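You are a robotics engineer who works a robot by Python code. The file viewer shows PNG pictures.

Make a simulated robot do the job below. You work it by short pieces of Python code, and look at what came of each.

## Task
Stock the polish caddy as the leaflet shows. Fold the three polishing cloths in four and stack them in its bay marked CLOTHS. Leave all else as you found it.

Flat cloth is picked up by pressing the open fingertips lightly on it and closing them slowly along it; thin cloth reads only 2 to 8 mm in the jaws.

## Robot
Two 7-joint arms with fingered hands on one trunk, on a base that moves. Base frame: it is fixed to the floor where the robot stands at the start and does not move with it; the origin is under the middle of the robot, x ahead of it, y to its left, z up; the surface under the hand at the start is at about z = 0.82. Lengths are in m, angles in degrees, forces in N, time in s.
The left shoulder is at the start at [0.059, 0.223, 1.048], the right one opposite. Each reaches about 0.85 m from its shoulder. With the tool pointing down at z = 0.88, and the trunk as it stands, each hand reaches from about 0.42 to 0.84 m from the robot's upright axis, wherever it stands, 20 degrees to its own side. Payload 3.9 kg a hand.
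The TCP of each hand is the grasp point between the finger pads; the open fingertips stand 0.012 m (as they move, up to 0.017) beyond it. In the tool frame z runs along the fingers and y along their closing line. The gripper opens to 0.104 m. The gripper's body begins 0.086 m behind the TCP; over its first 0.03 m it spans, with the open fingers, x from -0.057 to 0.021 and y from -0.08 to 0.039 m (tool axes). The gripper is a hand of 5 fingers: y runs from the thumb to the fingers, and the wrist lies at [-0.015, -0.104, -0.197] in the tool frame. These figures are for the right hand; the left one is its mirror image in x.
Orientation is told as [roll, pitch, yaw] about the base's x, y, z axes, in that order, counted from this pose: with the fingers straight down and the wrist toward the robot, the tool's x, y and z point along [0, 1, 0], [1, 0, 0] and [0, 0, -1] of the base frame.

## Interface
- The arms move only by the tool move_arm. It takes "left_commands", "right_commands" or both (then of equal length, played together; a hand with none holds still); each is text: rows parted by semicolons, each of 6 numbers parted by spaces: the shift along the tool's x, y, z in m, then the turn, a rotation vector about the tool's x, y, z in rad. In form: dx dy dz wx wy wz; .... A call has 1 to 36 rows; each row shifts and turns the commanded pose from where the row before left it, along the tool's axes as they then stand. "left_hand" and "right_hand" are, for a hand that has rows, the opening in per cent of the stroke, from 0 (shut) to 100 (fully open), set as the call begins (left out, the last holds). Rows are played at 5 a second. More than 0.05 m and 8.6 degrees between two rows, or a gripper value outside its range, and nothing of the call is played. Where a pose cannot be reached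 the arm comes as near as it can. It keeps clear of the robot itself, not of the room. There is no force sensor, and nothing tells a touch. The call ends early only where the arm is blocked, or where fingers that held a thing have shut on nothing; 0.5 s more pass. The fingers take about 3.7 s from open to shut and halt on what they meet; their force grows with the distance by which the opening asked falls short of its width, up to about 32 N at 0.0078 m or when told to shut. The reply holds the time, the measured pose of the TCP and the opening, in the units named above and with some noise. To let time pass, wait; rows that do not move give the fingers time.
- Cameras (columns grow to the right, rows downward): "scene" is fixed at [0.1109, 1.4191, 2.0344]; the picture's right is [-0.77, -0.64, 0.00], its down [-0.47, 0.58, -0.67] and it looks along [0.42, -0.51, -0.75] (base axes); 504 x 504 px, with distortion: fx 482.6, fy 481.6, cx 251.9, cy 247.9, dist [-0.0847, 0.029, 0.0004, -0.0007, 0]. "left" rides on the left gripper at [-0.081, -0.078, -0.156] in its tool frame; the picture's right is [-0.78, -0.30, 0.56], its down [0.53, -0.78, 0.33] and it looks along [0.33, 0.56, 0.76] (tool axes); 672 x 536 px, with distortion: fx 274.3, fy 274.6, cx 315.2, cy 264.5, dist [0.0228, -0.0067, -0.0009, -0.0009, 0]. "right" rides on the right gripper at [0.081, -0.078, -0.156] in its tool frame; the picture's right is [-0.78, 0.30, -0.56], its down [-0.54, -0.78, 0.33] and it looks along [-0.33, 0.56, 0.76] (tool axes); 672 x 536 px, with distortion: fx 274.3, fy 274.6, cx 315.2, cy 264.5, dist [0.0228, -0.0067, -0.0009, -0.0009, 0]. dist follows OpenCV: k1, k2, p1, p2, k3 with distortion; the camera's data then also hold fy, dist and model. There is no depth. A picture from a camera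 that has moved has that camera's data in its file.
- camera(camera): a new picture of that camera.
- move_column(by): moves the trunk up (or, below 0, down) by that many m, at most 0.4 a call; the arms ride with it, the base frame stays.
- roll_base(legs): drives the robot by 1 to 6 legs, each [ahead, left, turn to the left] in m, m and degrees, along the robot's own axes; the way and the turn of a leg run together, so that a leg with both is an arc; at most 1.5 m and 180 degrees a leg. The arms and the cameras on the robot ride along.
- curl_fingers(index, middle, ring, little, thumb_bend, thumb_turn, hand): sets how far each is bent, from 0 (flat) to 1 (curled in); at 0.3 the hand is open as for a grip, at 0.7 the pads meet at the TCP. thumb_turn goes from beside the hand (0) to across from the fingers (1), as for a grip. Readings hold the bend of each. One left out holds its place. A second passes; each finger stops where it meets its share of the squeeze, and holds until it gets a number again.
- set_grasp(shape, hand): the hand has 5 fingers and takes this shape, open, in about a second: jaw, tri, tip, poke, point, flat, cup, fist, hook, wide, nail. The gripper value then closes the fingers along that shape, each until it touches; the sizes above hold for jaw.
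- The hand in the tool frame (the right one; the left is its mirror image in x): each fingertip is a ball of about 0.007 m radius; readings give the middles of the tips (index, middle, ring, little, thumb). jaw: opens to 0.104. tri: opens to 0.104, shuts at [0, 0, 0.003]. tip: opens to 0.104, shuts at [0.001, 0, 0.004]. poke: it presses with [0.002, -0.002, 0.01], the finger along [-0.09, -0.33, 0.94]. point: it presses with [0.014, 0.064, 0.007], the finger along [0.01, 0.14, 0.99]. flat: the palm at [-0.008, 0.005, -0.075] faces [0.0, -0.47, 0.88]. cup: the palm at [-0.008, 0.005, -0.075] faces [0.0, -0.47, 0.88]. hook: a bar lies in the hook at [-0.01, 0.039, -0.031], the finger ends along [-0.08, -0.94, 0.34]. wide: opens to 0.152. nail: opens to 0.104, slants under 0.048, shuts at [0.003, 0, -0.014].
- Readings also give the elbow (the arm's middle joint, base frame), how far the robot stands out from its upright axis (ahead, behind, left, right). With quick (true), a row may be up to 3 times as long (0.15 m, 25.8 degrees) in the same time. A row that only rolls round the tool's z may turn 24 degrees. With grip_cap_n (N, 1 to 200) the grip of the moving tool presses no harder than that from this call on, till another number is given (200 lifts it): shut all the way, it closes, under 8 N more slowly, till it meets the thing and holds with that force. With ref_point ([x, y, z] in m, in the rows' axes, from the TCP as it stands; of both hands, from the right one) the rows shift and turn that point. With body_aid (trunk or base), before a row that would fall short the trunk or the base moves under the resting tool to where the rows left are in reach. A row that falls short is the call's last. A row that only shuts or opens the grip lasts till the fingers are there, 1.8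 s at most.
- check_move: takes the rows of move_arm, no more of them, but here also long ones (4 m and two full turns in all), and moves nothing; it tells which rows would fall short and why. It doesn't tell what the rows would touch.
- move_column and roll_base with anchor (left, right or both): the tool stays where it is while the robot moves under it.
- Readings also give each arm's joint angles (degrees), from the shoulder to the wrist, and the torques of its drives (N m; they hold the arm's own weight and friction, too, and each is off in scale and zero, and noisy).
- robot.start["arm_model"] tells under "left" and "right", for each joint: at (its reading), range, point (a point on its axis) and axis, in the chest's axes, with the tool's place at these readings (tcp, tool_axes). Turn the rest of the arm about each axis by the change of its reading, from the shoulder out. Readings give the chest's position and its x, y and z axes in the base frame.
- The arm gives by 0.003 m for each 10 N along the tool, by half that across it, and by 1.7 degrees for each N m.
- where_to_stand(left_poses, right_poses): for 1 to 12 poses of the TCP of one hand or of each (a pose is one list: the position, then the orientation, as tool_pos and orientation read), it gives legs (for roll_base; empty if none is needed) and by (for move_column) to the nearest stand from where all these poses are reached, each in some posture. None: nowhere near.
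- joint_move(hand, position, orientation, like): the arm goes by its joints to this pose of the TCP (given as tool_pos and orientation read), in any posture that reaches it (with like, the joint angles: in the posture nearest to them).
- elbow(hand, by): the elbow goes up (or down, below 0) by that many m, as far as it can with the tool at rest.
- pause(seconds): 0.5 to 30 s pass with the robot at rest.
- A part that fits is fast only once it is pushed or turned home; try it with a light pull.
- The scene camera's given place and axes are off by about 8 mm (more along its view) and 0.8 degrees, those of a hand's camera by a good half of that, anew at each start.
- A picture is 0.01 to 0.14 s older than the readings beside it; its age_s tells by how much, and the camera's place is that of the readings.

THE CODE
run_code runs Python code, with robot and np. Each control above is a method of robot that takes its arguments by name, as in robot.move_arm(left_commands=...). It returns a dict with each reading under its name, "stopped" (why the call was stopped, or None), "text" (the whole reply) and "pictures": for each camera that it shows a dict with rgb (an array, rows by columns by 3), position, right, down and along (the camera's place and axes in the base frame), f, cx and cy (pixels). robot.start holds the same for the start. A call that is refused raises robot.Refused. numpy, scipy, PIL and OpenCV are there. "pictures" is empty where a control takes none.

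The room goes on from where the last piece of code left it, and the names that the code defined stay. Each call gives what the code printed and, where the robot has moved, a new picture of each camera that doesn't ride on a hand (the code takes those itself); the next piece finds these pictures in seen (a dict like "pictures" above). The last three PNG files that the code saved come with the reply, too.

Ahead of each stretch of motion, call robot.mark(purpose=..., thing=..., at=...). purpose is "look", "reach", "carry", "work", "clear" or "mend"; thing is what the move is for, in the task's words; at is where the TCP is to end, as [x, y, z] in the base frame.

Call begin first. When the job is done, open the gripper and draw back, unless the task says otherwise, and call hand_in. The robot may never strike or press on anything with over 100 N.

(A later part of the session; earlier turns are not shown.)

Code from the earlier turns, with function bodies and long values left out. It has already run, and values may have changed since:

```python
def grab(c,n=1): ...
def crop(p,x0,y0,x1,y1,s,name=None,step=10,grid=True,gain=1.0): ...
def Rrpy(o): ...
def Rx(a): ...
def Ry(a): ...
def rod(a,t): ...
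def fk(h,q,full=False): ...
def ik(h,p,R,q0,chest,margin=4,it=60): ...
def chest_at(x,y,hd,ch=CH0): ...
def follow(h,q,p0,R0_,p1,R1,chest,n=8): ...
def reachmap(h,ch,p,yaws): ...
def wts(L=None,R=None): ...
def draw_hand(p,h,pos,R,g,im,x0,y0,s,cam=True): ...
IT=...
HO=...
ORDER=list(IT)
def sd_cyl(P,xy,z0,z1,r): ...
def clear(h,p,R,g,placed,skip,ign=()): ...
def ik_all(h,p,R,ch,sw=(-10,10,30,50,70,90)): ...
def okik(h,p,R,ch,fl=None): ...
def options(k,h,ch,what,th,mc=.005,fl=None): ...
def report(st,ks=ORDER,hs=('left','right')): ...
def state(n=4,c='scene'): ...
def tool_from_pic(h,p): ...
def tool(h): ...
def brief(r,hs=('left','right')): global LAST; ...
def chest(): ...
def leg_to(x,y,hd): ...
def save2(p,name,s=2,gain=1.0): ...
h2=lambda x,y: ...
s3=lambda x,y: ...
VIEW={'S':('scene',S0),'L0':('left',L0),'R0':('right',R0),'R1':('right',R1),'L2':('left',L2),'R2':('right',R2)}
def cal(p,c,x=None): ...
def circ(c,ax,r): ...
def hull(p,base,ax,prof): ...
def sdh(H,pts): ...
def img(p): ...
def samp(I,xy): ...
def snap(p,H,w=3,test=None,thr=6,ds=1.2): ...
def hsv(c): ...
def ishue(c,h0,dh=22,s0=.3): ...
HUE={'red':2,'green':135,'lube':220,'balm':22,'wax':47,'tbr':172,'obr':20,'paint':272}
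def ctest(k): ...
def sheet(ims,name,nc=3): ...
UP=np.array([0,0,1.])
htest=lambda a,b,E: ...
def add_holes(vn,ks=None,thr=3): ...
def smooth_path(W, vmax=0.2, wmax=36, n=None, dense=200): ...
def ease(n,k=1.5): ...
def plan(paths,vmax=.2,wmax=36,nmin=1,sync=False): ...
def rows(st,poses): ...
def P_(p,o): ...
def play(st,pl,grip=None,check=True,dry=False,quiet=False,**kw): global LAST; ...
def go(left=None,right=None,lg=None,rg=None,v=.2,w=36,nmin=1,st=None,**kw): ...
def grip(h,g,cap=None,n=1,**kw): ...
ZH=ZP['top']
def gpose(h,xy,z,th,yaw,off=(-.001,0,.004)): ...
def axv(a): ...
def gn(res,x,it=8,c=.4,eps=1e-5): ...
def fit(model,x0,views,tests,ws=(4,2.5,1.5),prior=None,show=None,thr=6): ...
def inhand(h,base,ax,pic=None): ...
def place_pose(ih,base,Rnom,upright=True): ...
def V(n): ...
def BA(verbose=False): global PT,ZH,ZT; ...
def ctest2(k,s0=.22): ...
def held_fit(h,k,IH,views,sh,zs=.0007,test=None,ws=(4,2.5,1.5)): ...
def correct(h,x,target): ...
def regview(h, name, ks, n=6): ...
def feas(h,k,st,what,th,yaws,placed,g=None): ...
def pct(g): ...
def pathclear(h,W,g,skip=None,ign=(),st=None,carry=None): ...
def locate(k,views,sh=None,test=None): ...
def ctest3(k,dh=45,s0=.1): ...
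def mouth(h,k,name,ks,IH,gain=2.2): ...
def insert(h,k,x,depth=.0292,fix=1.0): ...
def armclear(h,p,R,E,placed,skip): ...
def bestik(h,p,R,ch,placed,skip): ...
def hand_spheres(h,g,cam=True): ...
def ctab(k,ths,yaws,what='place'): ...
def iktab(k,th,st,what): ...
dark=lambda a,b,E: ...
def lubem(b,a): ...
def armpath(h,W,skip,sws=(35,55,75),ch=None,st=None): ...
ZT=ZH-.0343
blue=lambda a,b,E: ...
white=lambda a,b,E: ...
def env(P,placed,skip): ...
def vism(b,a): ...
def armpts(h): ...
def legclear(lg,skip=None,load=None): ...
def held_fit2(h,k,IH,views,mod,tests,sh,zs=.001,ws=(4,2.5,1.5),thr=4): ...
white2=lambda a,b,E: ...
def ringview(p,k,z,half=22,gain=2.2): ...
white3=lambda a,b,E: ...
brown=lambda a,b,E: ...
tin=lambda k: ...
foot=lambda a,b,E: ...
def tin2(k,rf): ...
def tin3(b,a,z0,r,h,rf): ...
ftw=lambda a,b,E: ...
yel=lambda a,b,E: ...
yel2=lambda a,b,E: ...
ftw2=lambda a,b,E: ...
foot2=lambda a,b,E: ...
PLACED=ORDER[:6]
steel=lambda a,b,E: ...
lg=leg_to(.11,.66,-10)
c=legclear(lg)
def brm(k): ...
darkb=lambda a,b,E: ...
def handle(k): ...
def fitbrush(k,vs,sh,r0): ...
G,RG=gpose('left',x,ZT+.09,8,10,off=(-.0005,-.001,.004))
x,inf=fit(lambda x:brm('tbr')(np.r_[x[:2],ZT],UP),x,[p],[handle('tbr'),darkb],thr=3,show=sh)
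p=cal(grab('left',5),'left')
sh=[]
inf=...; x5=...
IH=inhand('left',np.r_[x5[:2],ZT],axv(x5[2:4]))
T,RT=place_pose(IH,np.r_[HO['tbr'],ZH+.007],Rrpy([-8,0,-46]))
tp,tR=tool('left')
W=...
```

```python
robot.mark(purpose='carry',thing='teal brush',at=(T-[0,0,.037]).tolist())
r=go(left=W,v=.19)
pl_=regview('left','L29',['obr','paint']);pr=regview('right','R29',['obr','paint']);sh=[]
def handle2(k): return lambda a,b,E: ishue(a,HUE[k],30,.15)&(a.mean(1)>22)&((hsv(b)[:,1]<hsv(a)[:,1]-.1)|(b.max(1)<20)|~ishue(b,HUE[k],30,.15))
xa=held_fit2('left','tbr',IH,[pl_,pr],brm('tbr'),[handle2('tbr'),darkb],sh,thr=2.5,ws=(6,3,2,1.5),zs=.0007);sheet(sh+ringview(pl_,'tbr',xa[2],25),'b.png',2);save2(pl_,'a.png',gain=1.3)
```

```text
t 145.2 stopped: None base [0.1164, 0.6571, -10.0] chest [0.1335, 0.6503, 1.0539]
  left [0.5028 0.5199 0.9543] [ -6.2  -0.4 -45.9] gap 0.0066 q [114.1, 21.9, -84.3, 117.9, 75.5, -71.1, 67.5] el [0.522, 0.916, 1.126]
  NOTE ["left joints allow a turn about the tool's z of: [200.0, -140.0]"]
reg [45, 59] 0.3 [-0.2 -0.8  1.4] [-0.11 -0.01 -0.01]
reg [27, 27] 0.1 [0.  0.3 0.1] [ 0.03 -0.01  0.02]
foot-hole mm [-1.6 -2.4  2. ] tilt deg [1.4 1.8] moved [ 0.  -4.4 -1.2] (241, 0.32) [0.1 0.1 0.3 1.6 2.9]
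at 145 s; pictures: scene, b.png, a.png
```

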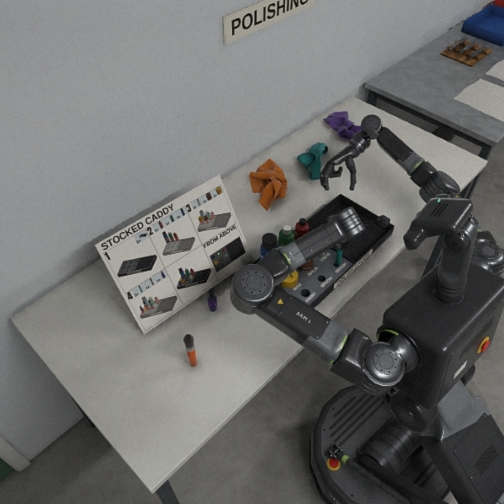

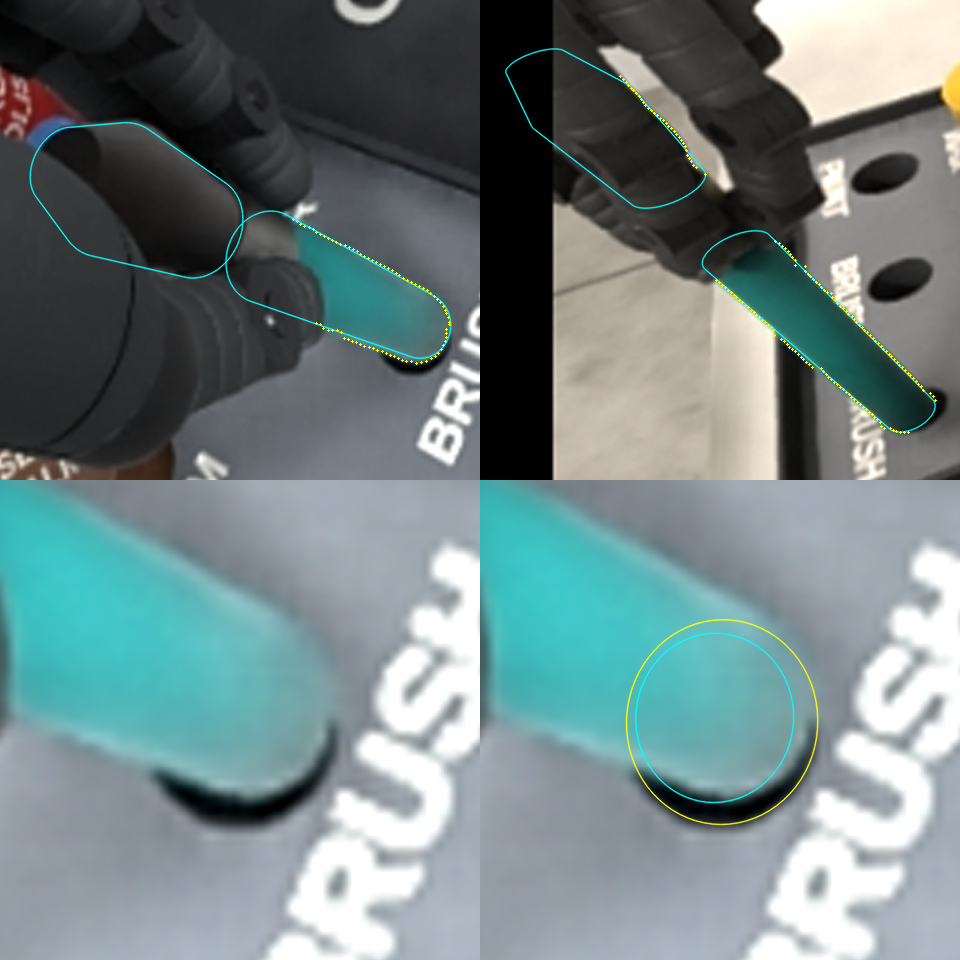

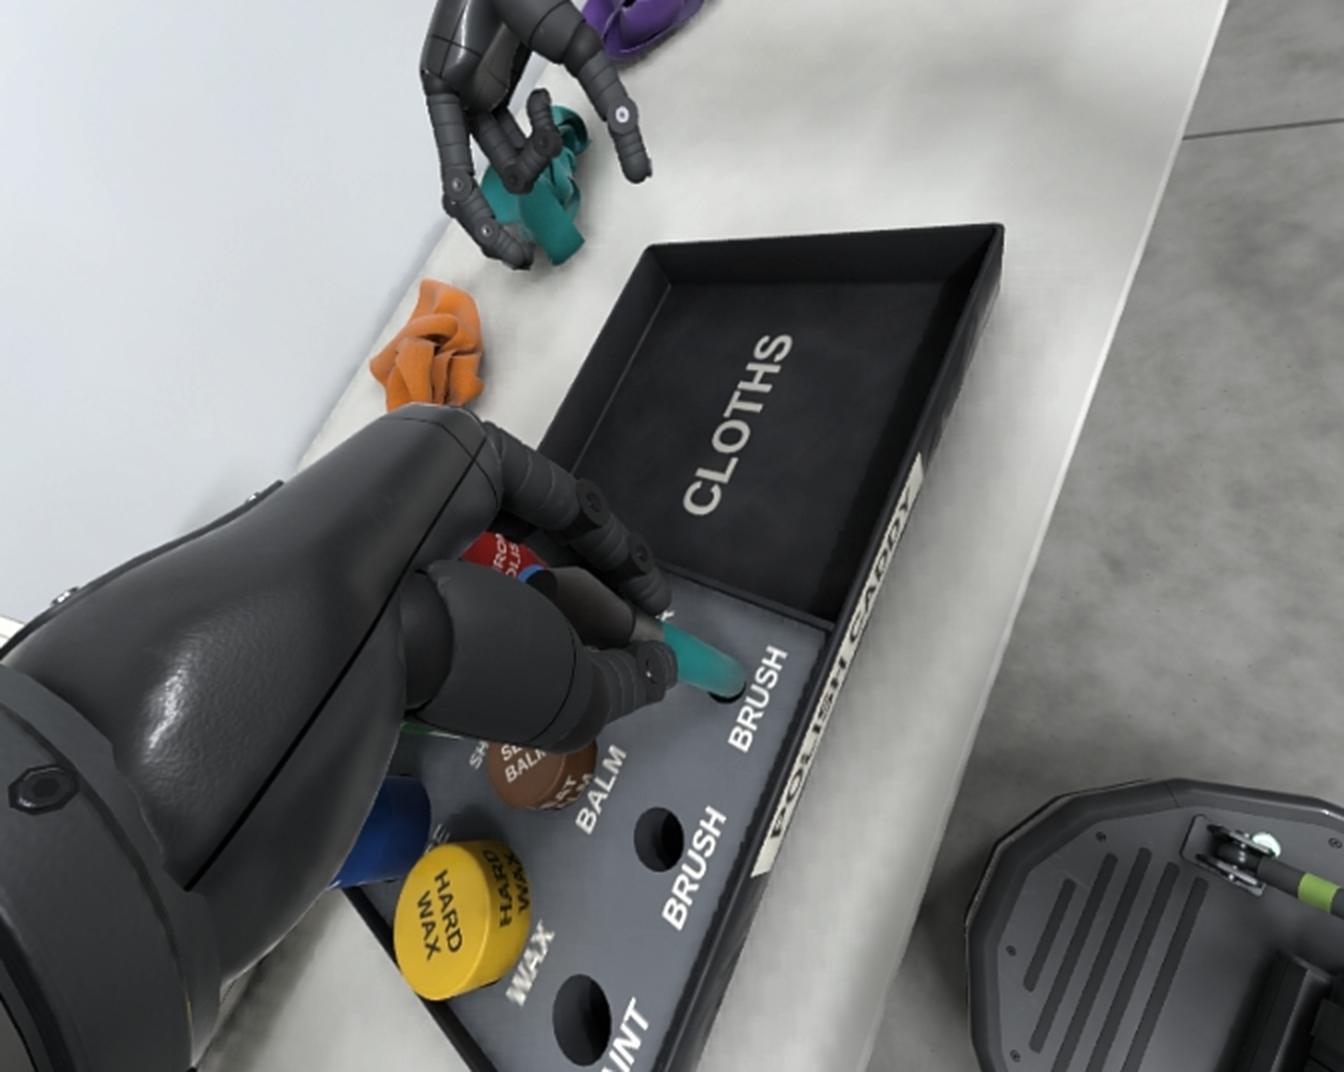

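```python
sh=[];print(T,tool('left')[0])
IT['tbr']['prof']=[(0,.0085),(.081,.0089)]
xa=held_fit2('left','tbr',IH,[pl_,pr],tin('tbr'),[handle2('tbr')],sh,thr=2.5,ws=(6,3,2,1.5),zs=.003);sheet(sh+ringview(pr,'tbr',xa[2],18,3),'b.png',2)
```

```text
[0.5044 0.5186 0.9581] [0.5028 0.5199 0.9543]
foot-hole mm [-1.7 -1.9  2.6] tilt deg [1.4 1.5] moved [-0.1 -3.9 -0.6] (209, 0.2) [0.1 0.1 0.4 2.2 2.6]
at 145 s; pictures: b.png
```

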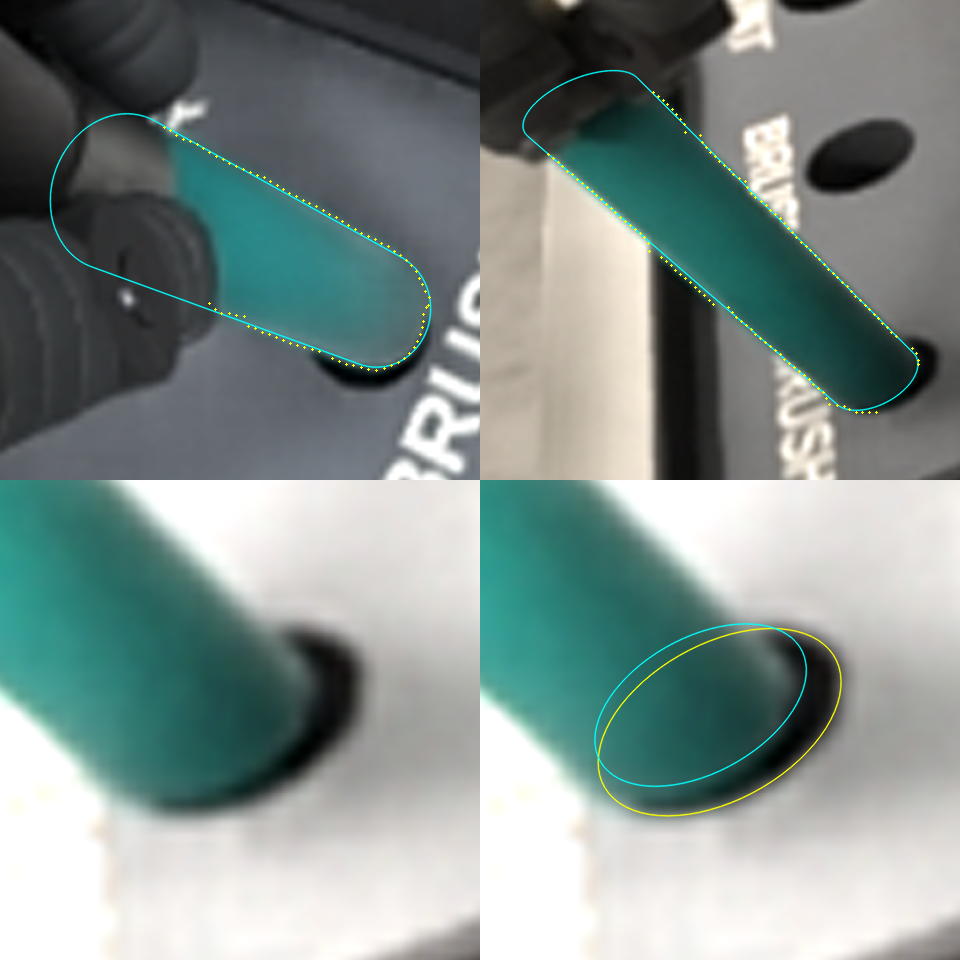

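```python
T,RT,IH=correct('left',xa,np.r_[HO['tbr'],ZH+.0025])
r=go(left=[(T,RT)],v=.03,nmin=2)
pl_=regview('left','L30',['obr','paint']);pr=regview('right','R30',['obr','paint']);sh=[]
xa=held_fit2('left','tbr',IH,[pl_,pr],tin('tbr'),[handle2('tbr')],sh,thr=2.5,ws=(2,1.2),zs=.001);sheet(sh+ringview(pl_,'tbr',xa[2],22),'b.png',2)
```

```text
t 146.0 stopped: None base [0.1164, 0.6571, -10.0] chest [0.1335, 0.6502, 1.0539]
  left [0.5025 0.5185 0.9537] [ -4.   -0.3 -45.9] gap 0.0066 q [115.0, 20.5, -84.9, 117.6, 75.0, -72.5, 67.7] el [0.522, 0.909, 1.132]
  NOTE ["left joints allow a turn about the tool's z of: [200.0, -130.0]"]
reg [45, 58] 0.29 [-0.1 -0.7  1.4] [-0.11 -0.01 -0.01]
reg [27, 27] 0.1 [0.  0.3 0.1] [ 0.03 -0.02  0.01]
foot-hole mm [ 0.1 -0.5  2.2] tilt deg [ 0.1 -0.2] moved [-0.3  0.2  0.2] (195, 0.18) [0.1 0.1 0.5 2.7 2.7]
at 146 s; pictures: scene, b.png
```

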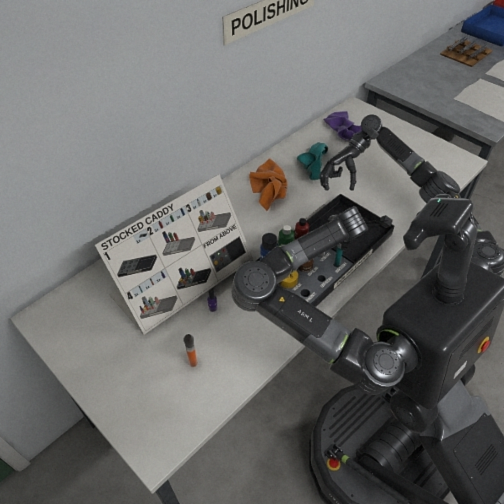

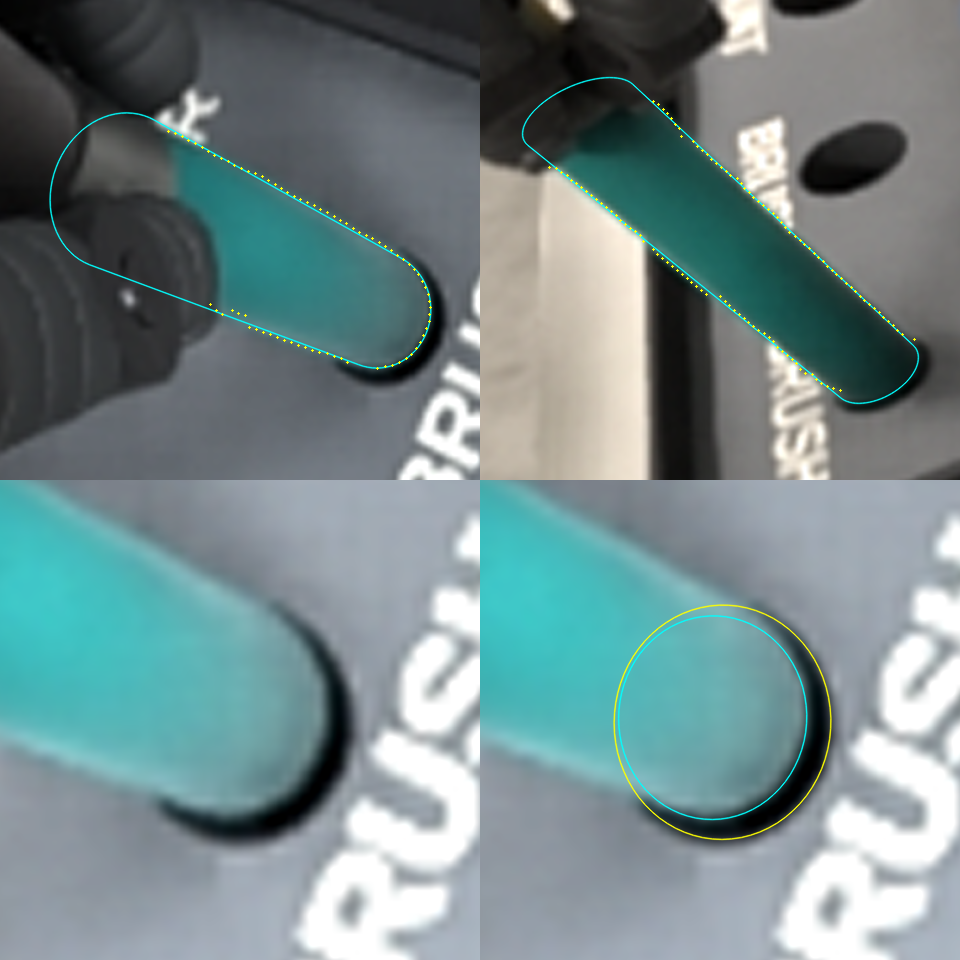

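```python
insert('left','tbr',xa,depth=.029)
p=grab('right',3);crop(p,0,130,260,350,3.5,'c.png',grid=False,gain=1.8);
```

```text
t 147.8 stopped: None base [0.1164, 0.6571, -10.0] chest [0.1333, 0.6501, 1.0544]
  left [0.5023 0.5187 0.9224] [ -4.   -0.3 -45.9] gap 0.0066 q [112.2, 20.6, -88.1, 119.4, 70.0, -70.6, 69.9] el [0.525, 0.908, 1.116]
  NOTE ["left joints allow a turn about the tool's z of: [210.0, -130.0]"]
dtq [-0.13  0.44  0.37  1.18 -0.04  0.17  0.03] short mm [-0.1 -0.2 -0.1]
at 148 s; pictures: scene, b.png, c.png
```

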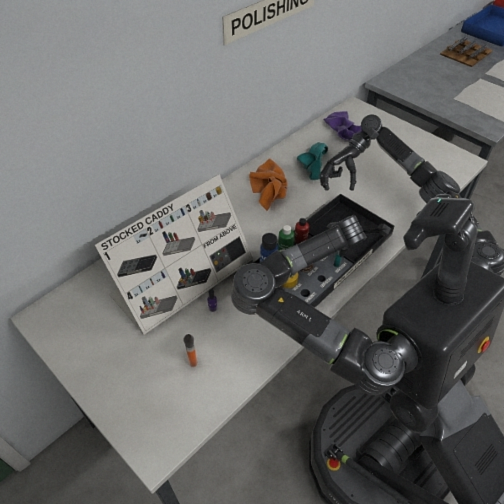

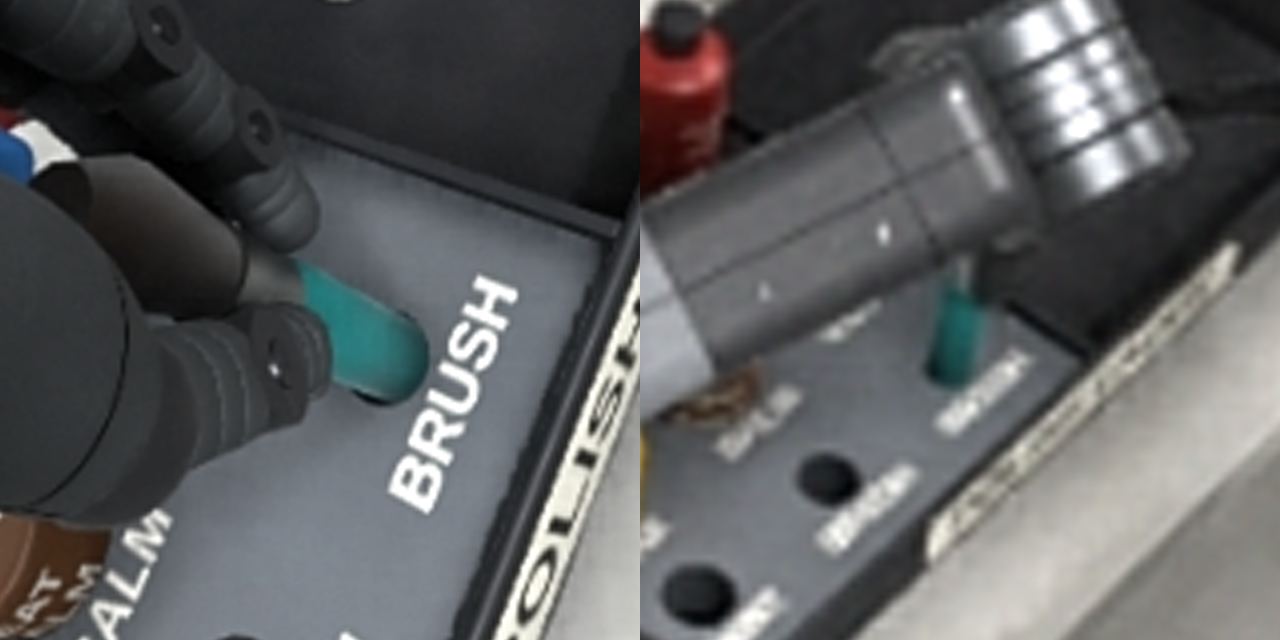

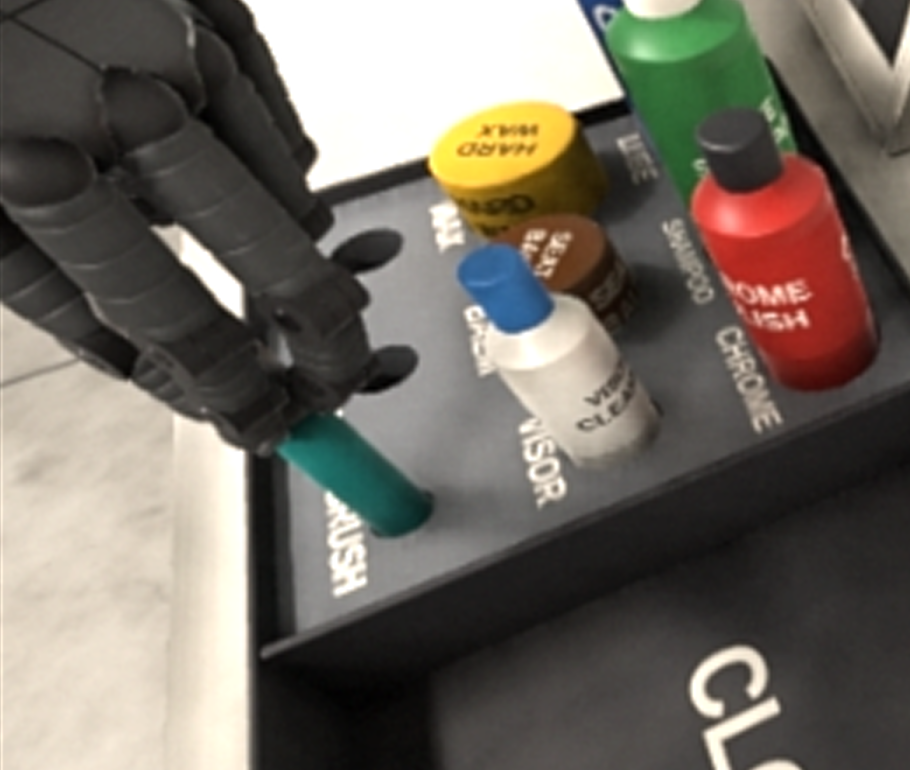

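```python
tp,tR=tool('left')
robot.mark(purpose='clear',thing='teal brush',at=(tp+[0,0,.07]).tolist())
r=grip('left',pct(.042))
PLACED=ORDER[:7];IT['tbr'].update(h=.143,cap=(.1,.0106));IT['obr'].update(h=.143,cap=(.1,.014))
fitbrush('obr',['L22','L25','L8'],None,.0114)
G,RG=gpose('left',IT['obr']['xy'],ZT+.09,8,-5,off=(-.0005,-.001,.004))
robot.mark(purpose='reach',thing='orange brush',at=G.tolist())
W=[(tp+[.002,.002,.05],tR),([.503,.56,1.005],[-6,0,-42]),([.54,.80,1.015],[-8,0,-22]),(G+[-.02,-.04,.09],RG),(G+[0,.006,.068],RG)]
pathclear('left',W,.05);armpath('left',W,None)
r=go(left=W,lg=pct(.052),v=.19)
p=grab('left',5);VIEW['L31']=('left',p);sh=[]
x,inf=fit(lambda x:brm('obr')(np.r_[x[:2],ZT],UP),IT['obr']['xy'],[V('L31')],[handle('obr'),darkb],thr=3,show=sh);print(x,inf);sheet(sh,'b.png');save2(p,'a.png')
```

```text
t 149.6 stopped: None base [0.1164, 0.6571, -10.0] chest [0.1332, 0.6502, 1.0545]
  left [0.5022 0.5189 0.9225] [ -4.   -0.3 -45.9] gap 0.0423 q [112.2, 20.6, -88.1, 119.4, 70.1, -70.6, 69.9] el [0.525, 0.909, 1.116]
  NOTE ["left joints allow a turn about the tool's z of: [210.0, -130.0]"]
  tips [[-0.0094, 0.0277, 0.0041], [0.0086, 0.0279, 0.0037], [0.0253, -0.0077, -0.0569], [0.0372, -0.0082, -0.0623], [0.0008, -0.0289, 0.0025]] bend [0.54, 0.54, 0.95, 0.96, 0.54, 1.0]
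obr [0.6299 1.0351 0.0111 0.0109 0.1028 0.1301 0.0131 0.1404 0.0076] (619, 0.36)
hand 6 mm to tbr at 0/53
arm {35: (-10, -17), 55: (45, -1), 75: (90, -113)}
t 154.2 stopped: None base [0.1164, 0.6571, -10.0] chest [0.1324, 0.6525, 1.0551]
  left [0.6327 1.0413 0.9832] [-8.  -0.  -5.3] gap 0.0505 q [107.7, 91.9, -73.7, 105.1, 91.1, -75.9, 21.1] el [0.27, 1.187, 1.056]
  NOTE ["left joints allow a turn about the tool's z of: [110.0, -70.0]"]
[0.6289 1.0347] (165, 0.2)
at 154 s; pictures: scene, b.png, a.png
```

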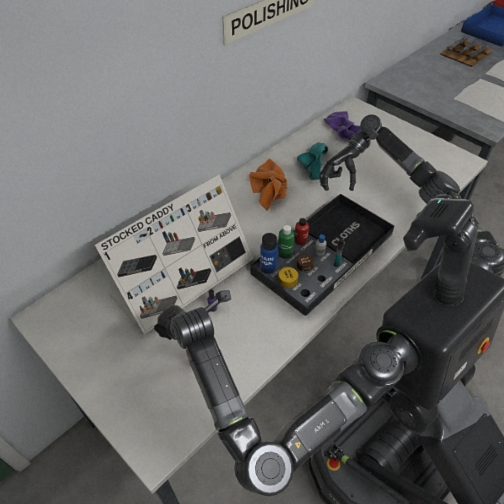

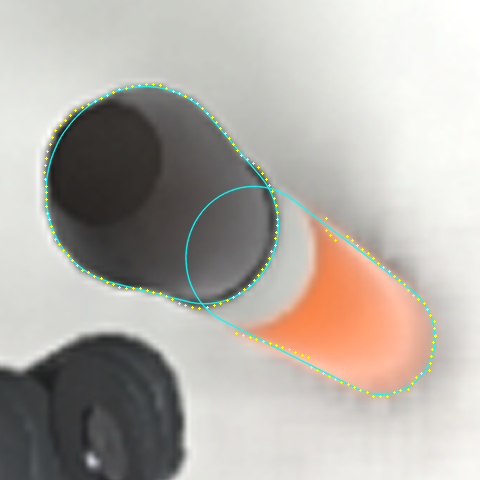

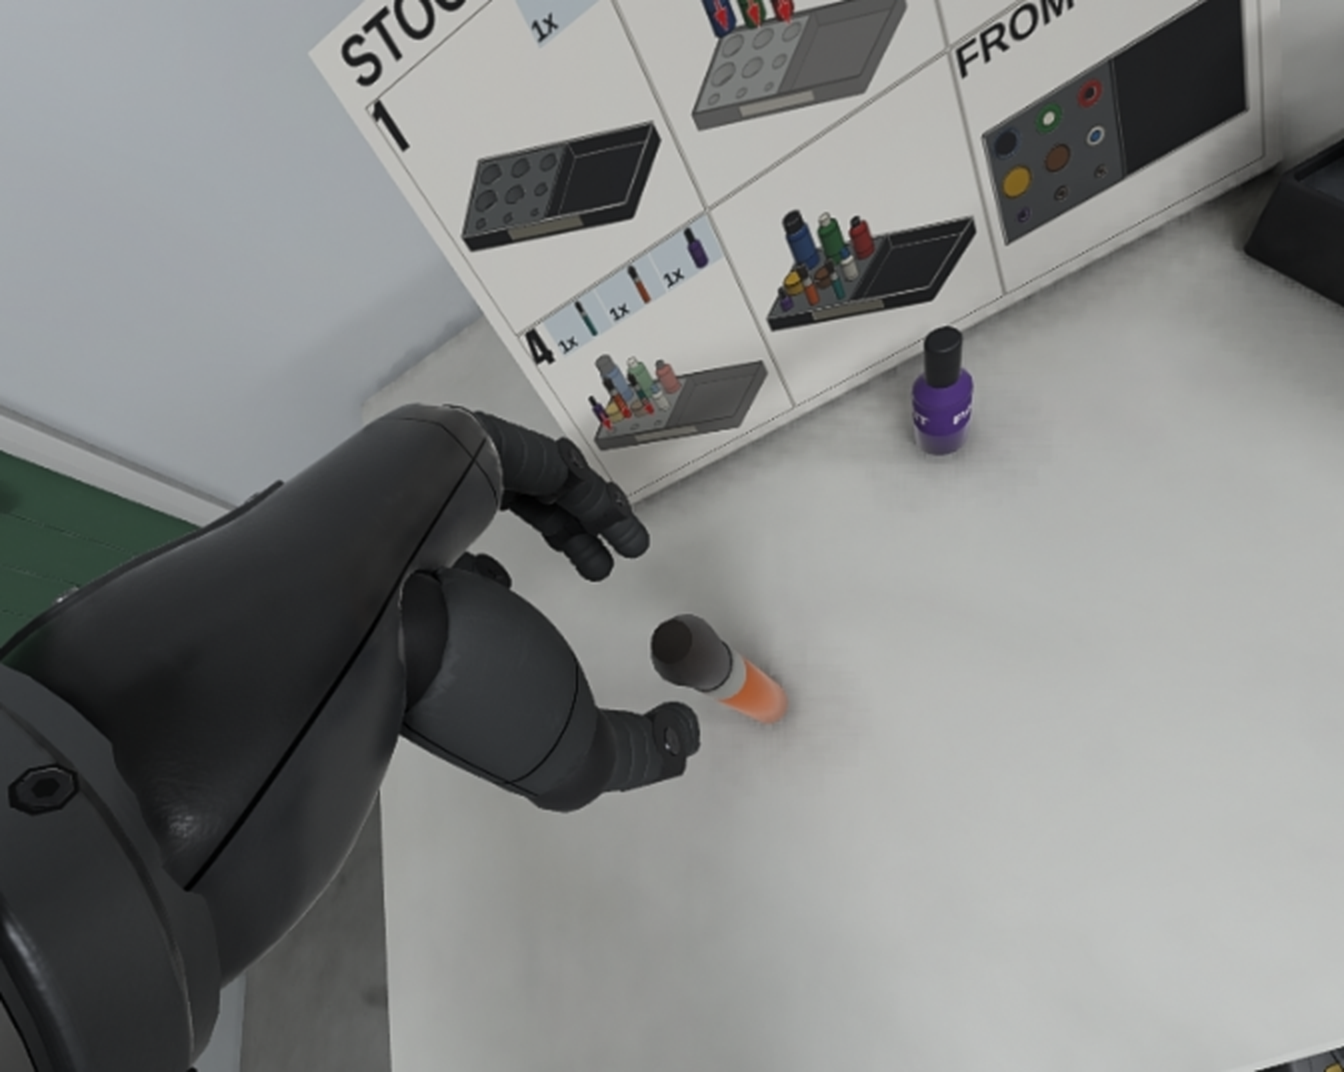

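```python
G,RG=gpose('left',x,ZT+.09,9,-5,off=(-.0003,-.001,.004))
r=go(left=[(G+[0,.004,.03],RG),(G,RG)],v=.09)
p=cal(grab('left',5),'left');sh=[]
x,inf=fit(lambda x:brm('obr')(np.r_[x[:2],ZT],UP),x,[p],[handle('obr'),darkb],thr=3,show=sh);tp,tR=tool('left');off=tR.T@(np.r_[x,ZT+.09]-tp);print(x,inf,off)
assert abs(off[:2]).max()<.0035
r=grip('left',0,cap=6)
p=cal(grab('left',5),'left')
x5,inf=fit(lambda y:brm('obr')(np.r_[y[:2],ZT],axv(y[2:4])),[*x,0,0],[p],[handle('obr'),darkb],thr=3,show=sh,ws=(6,4,2,1.5),prior=lambda y:y[2:4]/.05);print(x5,inf);sheet(sh,'b.png')
IH=inhand('left',np.r_[x5[:2],ZT],axv(x5[2:4]))
T,RT=place_pose(IH,np.r_[HO['obr'],ZH+.008],Rrpy([-9,0,-25]))
tp,tR=tool('left')
W=[(tp+[-.004,-.003,.035],tR),([.56,.88,.985],[-9,0,-14]),([.505,.70,.995],[-9,0,-22]),(T+[-.002,.025,.028],RT),(T+[0,.003,.01],RT),(T,RT)]
pathclear('left',W,.022,'obr',carry=IH);print(clear('left',T-[0,0,.037],RT,.045,PLACED,'obr'));go(left=W+[(T-[0,0,.037],RT)],dry=True);
```

```text
t 155.8 stopped: None base [0.1164, 0.6571, -10.0] chest [0.1323, 0.6525, 1.055]
  left [0.6302 1.0345 0.9158] [-9.1  0.1 -4.9] gap 0.0505 q [100.4, 95.8, -79.3, 109.8, 88.8, -63.2, 23.0] el [0.249, 1.191, 1.052]
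  NOTE ["left joints allow a turn about the tool's z of: [120.0, -160.0]"]
[0.6294 1.035 ] (183, 0.39) [ 0.001  -0.0009  0.0035]
t 158.1 stopped: None base [0.1164, 0.6571, -10.0] chest [0.1322, 0.6524, 1.0551]
  left [0.6303 1.0343 0.9163] [-9.1  0.1 -4.9] gap 0.012 q [100.5, 95.8, -79.3, 109.8, 88.8, -63.2, 23.0] el [0.249, 1.191, 1.052]
  NOTE ["left joints allow a turn about the tool's z of: [120.0, -160.0]"]
  tips [[-0.0095, 0.0079, 0.0037], [0.0094, 0.0147, 0.0043], [0.0243, -0.006, -0.0612], [0.0358, -0.0083, -0.066], [-0.0003, -0.018, 0.0031]] bend [0.7, 0.64, 0.99, 1.0, 0.64, 1.0]
[0.6275 1.0336 0.0025 0.049 ] (103, 0.31)
hand 41 mm to tbr at 45/46; load 22 mm to caddy at 42
(np.float64(0.03241681952859222), 'balm')
in reach, rows 16
at 158 s; pictures: scene, b.png
```

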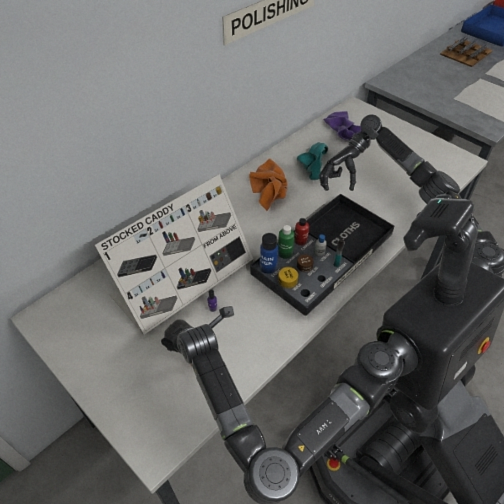

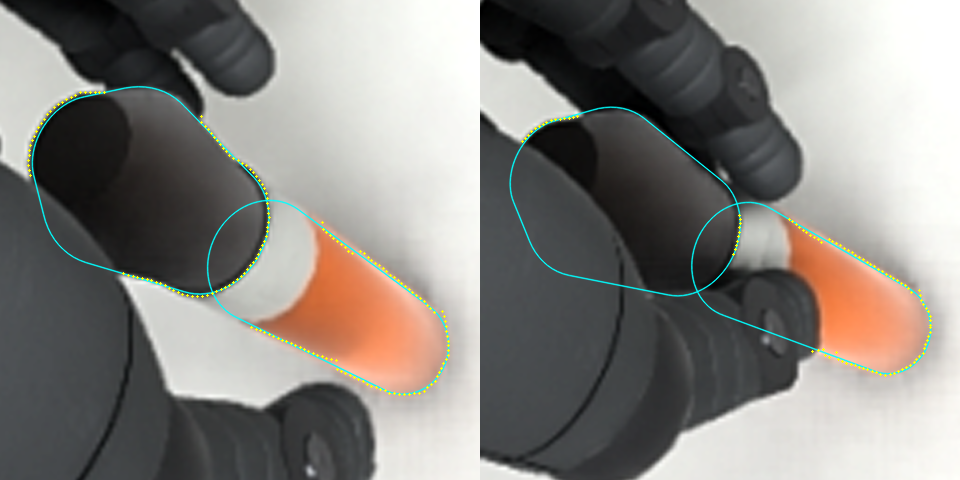

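```python
robot.mark(purpose='carry',thing='orange brush',at=(T-[0,0,.037]).tolist())
r=go(left=W,v=.18)
pl_=regview('left','L32',['paint']);pr=regview('right','R32',['paint']);sh=[]
IT['obr']['prof']=[(0,.0109),(.081,.0113)]
xa=held_fit2('left','obr',IH,[pl_,pr],tin('obr'),[handle2('obr')],sh,thr=2.5,ws=(7,4,2,1.5),zs=.0015);sheet(sh+ringview(pl_,'obr',xa[2],28),'b.png',2)
```

```text
t 162.7 stopped: None base [0.1164, 0.6571, -10.0] chest [0.1329, 0.6507, 1.0552]
  left [0.5112 0.59   0.9586] [ -6.5   0.1 -24.9] gap 0.0134 q [112.8, 29.2, -80.3, 127.5, 72.4, -86.2, 86.7] el [0.514, 0.957, 1.119]
  NOTE ["left joints allow a turn about the tool's z of: [230.0, -140.0]"]
reg [47] 0.22 [ 0.2 -0.4  0.6] [-0.05 -0.02  0.01]
reg [25] 0.09 [0.1 0.3 0.1] [ 0.03 -0.02  0.02]
foot-hole mm [-0.5  0.4  7.3] tilt deg [ 0.6 -0.5] moved [-0.4  0.3 -0.7] (214, 0.2) [0.1 0.1 0.2 2.  2.8]
at 163 s; pictures: scene, b.png
```

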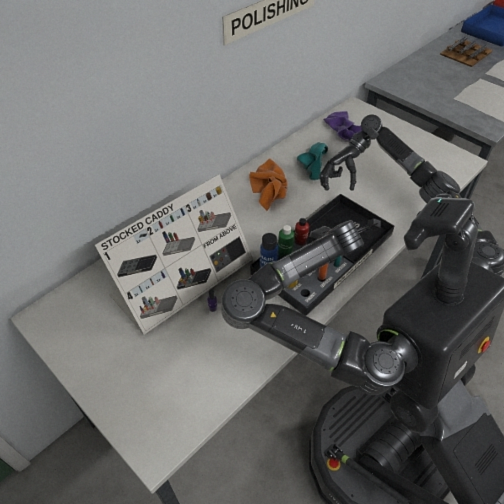

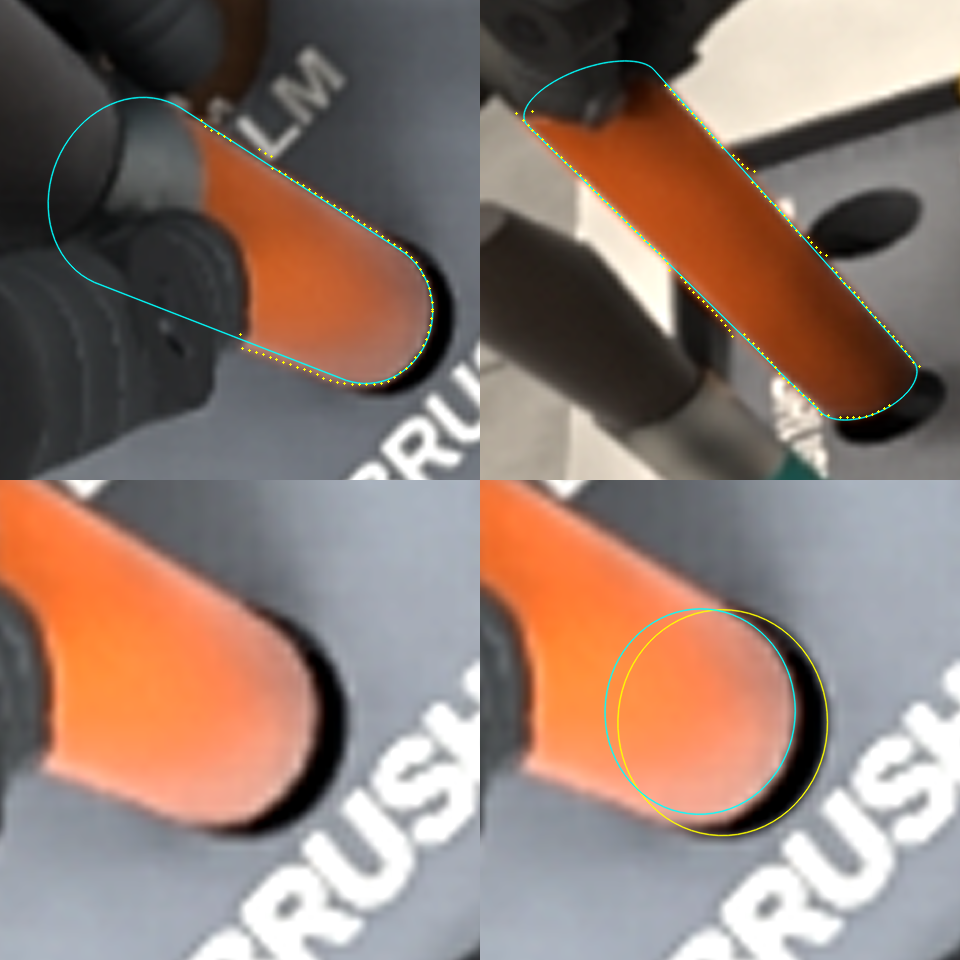

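```python
insert('left','obr',xa,depth=.029)
p=grab('right',3);crop(p,0,130,260,350,3.5,'c.png',grid=False,gain=1.8);
```

```text
t 164.4 stopped: None base [0.1164, 0.6571, -10.0] chest [0.133, 0.6505, 1.0552]
  left [0.5113 0.5894 0.9221] [ -6.5   0.1 -24.8] gap 0.0134 q [108.6, 29.3, -83.7, 129.5, 66.1, -84.9, 88.8] el [0.519, 0.957, 1.097]
  NOTE ["left joints allow a turn about the tool's z of: [240.0, -140.0]"]
dtq [-0.07  0.3  -0.38  1.05 -0.1  -0.03  0.11] short mm [-0.4 -0.3 -0.2]
at 164 s; pictures: scene, b.png, c.png
```

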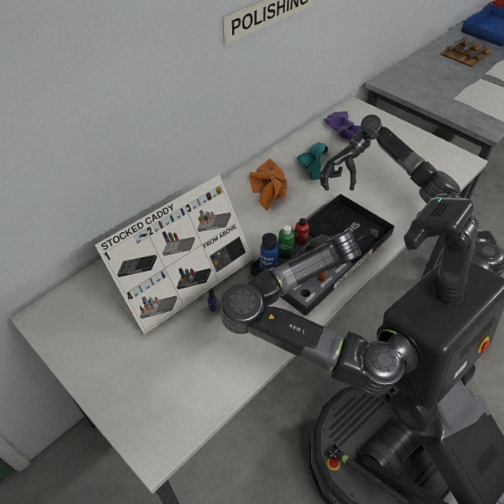

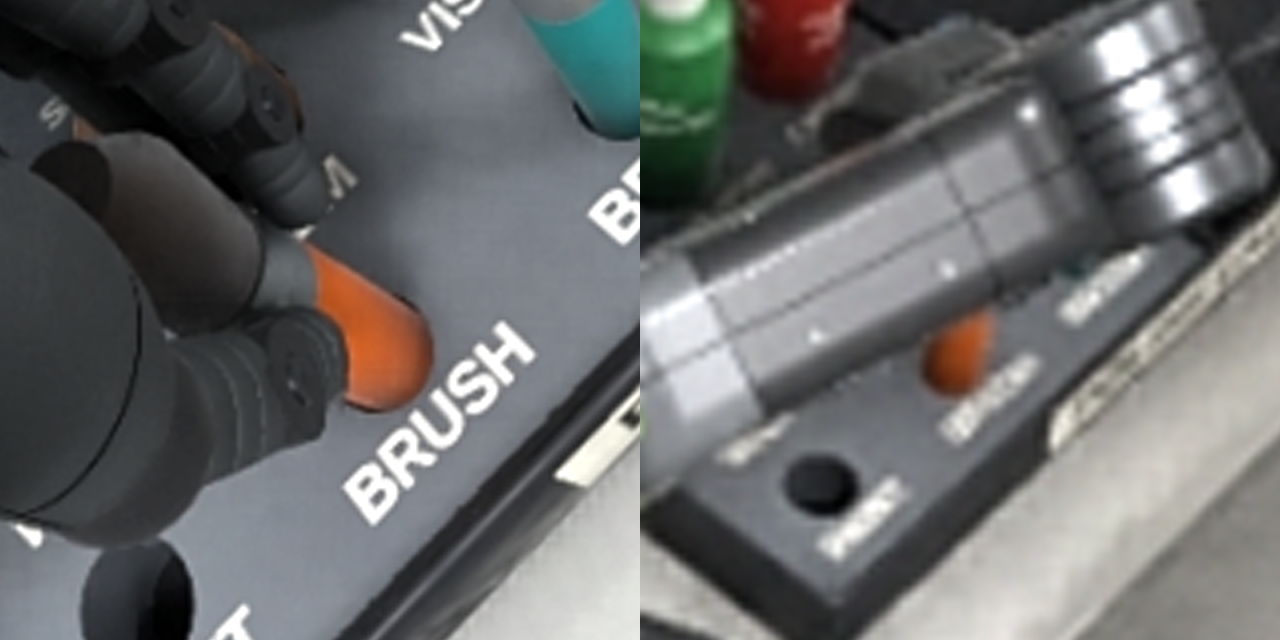

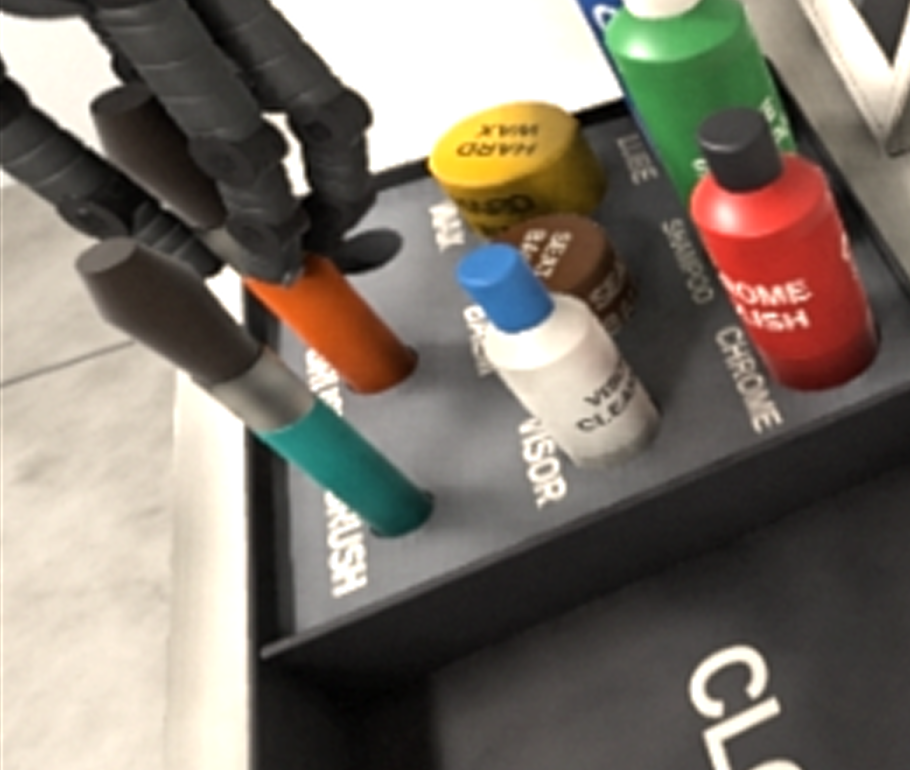

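```python
tp,tR=tool('left')
robot.mark(purpose='clear',thing='orange brush',at=(tp+[0,0,.07]).tolist())
r=grip('left',pct(.046))
PLACED=ORDER[:8]
y,inf=fit(lambda x:[(np.r_[x[:2],ZT],UP,[(0,.013),(x[2],.0133)]),(np.r_[x[:2],ZT],UP,[(x[3],x[4]),(x[5],x[6])])],[*IT['paint']['xy'],.047,.057,.0075,.085,.007],[V('L31'),V('L15'),V('R11')],[handle('paint'),darkb],thr=3,prior=lambda x:[(x[3]-.057)/.002]);print(y,inf)
IT['paint'].update(xy=y[:2],prof=[(0,.013),(y[2],.0133)],br=[(y[3],y[4]),(y[5],y[6])],gz=.072)
G,RG=gpose('left',IT['paint']['xy'],ZT+.072,8,-5,off=(-.0003,-.001,.004))
robot.mark(purpose='reach',thing='paint bottle',at=G.tolist())
W=[(tp+[.001,.004,.05],tR),([.515,.63,1.0],[-7,0,-23]),([.60,.78,1.0],[-8,0,-12]),(G+[-.015,-.008,.065],RG),(G+[-.001,.004,.035],RG)]
pathclear('left',W,.044);armpath('left',W,None);print(clear('left',G,RG,.04,PLACED,'paint'))
r=go(left=W,lg=pct(.04),v=.17)
p=grab('left',5);VIEW['L33']=('left',p);sh=[]
x,inf=fit(lambda x:brm('paint')(np.r_[x[:2],ZT],UP),IT['paint']['xy'],[V('L33')],[handle('paint'),darkb],thr=3,show=sh);print(x,inf);sheet(sh,'b.png')
```

```text
t 166.0 stopped: None base [0.1164, 0.6571, -10.0] chest [0.1329, 0.6505, 1.0552]
  left [0.5112 0.5894 0.9225] [ -6.5   0.1 -24.8] gap 0.0454 q [108.6, 29.3, -83.7, 129.5, 66.1, -84.9, 88.7] el [0.518, 0.957, 1.097]
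  NOTE ["left joints allow a turn about the tool's z of: [240.0, -140.0]"]
  tips [[-0.0077, 0.0298, 0.0036], [0.009, 0.03, 0.0038], [0.0247, -0.0074, -0.056], [0.0371, -0.0079, -0.0618], [0.0002, -0.0318, 0.0035]] bend [0.52, 0.52, 0.95, 0.96, 0.53, 1.0]
[0.7097 0.8665 0.0482 0.056  0.0076 0.0832 0.0077] (391, 0.2)
hand 2 mm to obr at 0/39
arm {35: (-18, -23), 55: (41, -8), 75: (120, 9)}
(np.float64(0.04283377271947038), 'leaf')
t 170.3 stopped: None base [0.1164, 0.6571, -10.0] chest [0.1326, 0.6519, 1.0559]
  left [0.7108 0.8702 0.9346] [-7.8  0.1 -5. ] gap 0.0403 q [102.2, 66.9, -78.6, 105.8, 73.6, -71.5, 47.9] el [0.4, 1.13, 1.06]
  NOTE ["left joints allow a turn about the tool's z of: [130.0, -160.0]"]
[0.7099 0.8663] (94, 0.15)
at 170 s; pictures: scene, b.png
```

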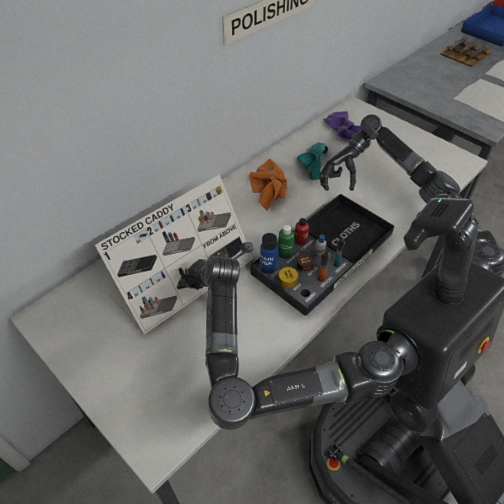

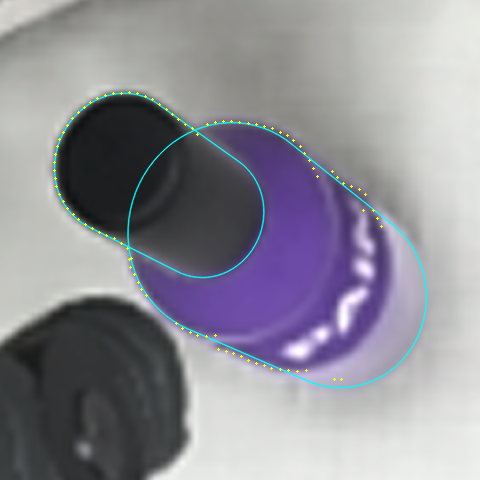

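```python
G,RG=gpose('left',x,ZT+.07,8,-5,off=(.0003,-.001,.004))
r=go(left=[(G,RG)],v=.08)
r=grip('left',0,cap=6)
p=cal(grab('left',5),'left');sh=[]
x5,inf=fit(lambda y:brm('paint')(np.r_[y[:2],ZT],axv(y[2:4])),[*x,0,0],[p],[handle('paint'),darkb],thr=2,show=sh,ws=(6,4,2,1.5),prior=lambda y:y[2:4]/.03);print(x5,inf);sh.append(crop(p,270,260,390,380,4,grid=False,gain=2));sheet(sh,'b.png')
```

```text
t 171.7 stopped: None base [0.1164, 0.6571, -10.0] chest [0.1327, 0.6519, 1.0559]
  left [0.7108 0.8669 0.8957] [-7.8  0.1 -5.1] gap 0.0403 q [97.6, 67.4, -79.9, 107.2, 69.7, -67.1, 50.1] el [0.399, 1.132, 1.048]
  NOTE ["left joints allow a turn about the tool's z of: [140.0, -160.0]"]
t 174.1 stopped: None base [0.1164, 0.6571, -10.0] chest [0.1327, 0.6519, 1.0559]
  left [0.711  0.867  0.8957] [-7.8  0.1 -5. ] gap 0.0078 q [97.6, 67.4, -79.9, 107.2, 69.7, -67.0, 50.1] el [0.399, 1.132, 1.048]
  NOTE ["left joints allow a turn about the tool's z of: [140.0, -160.0]"]
  tips [[-0.0076, 0.0077, 0.0034], [0.0086, 0.0111, 0.0045], [0.0252, -0.0068, -0.0594], [0.0358, -0.0079, -0.0661], [0.0003, -0.0137, 0.003]] bend [0.69, 0.67, 0.98, 0.99, 0.65, 1.0]
[ 0.715   0.8705 -0.0749 -0.0438] (70, 0.27)
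at 174 s; pictures: scene, b.png
```

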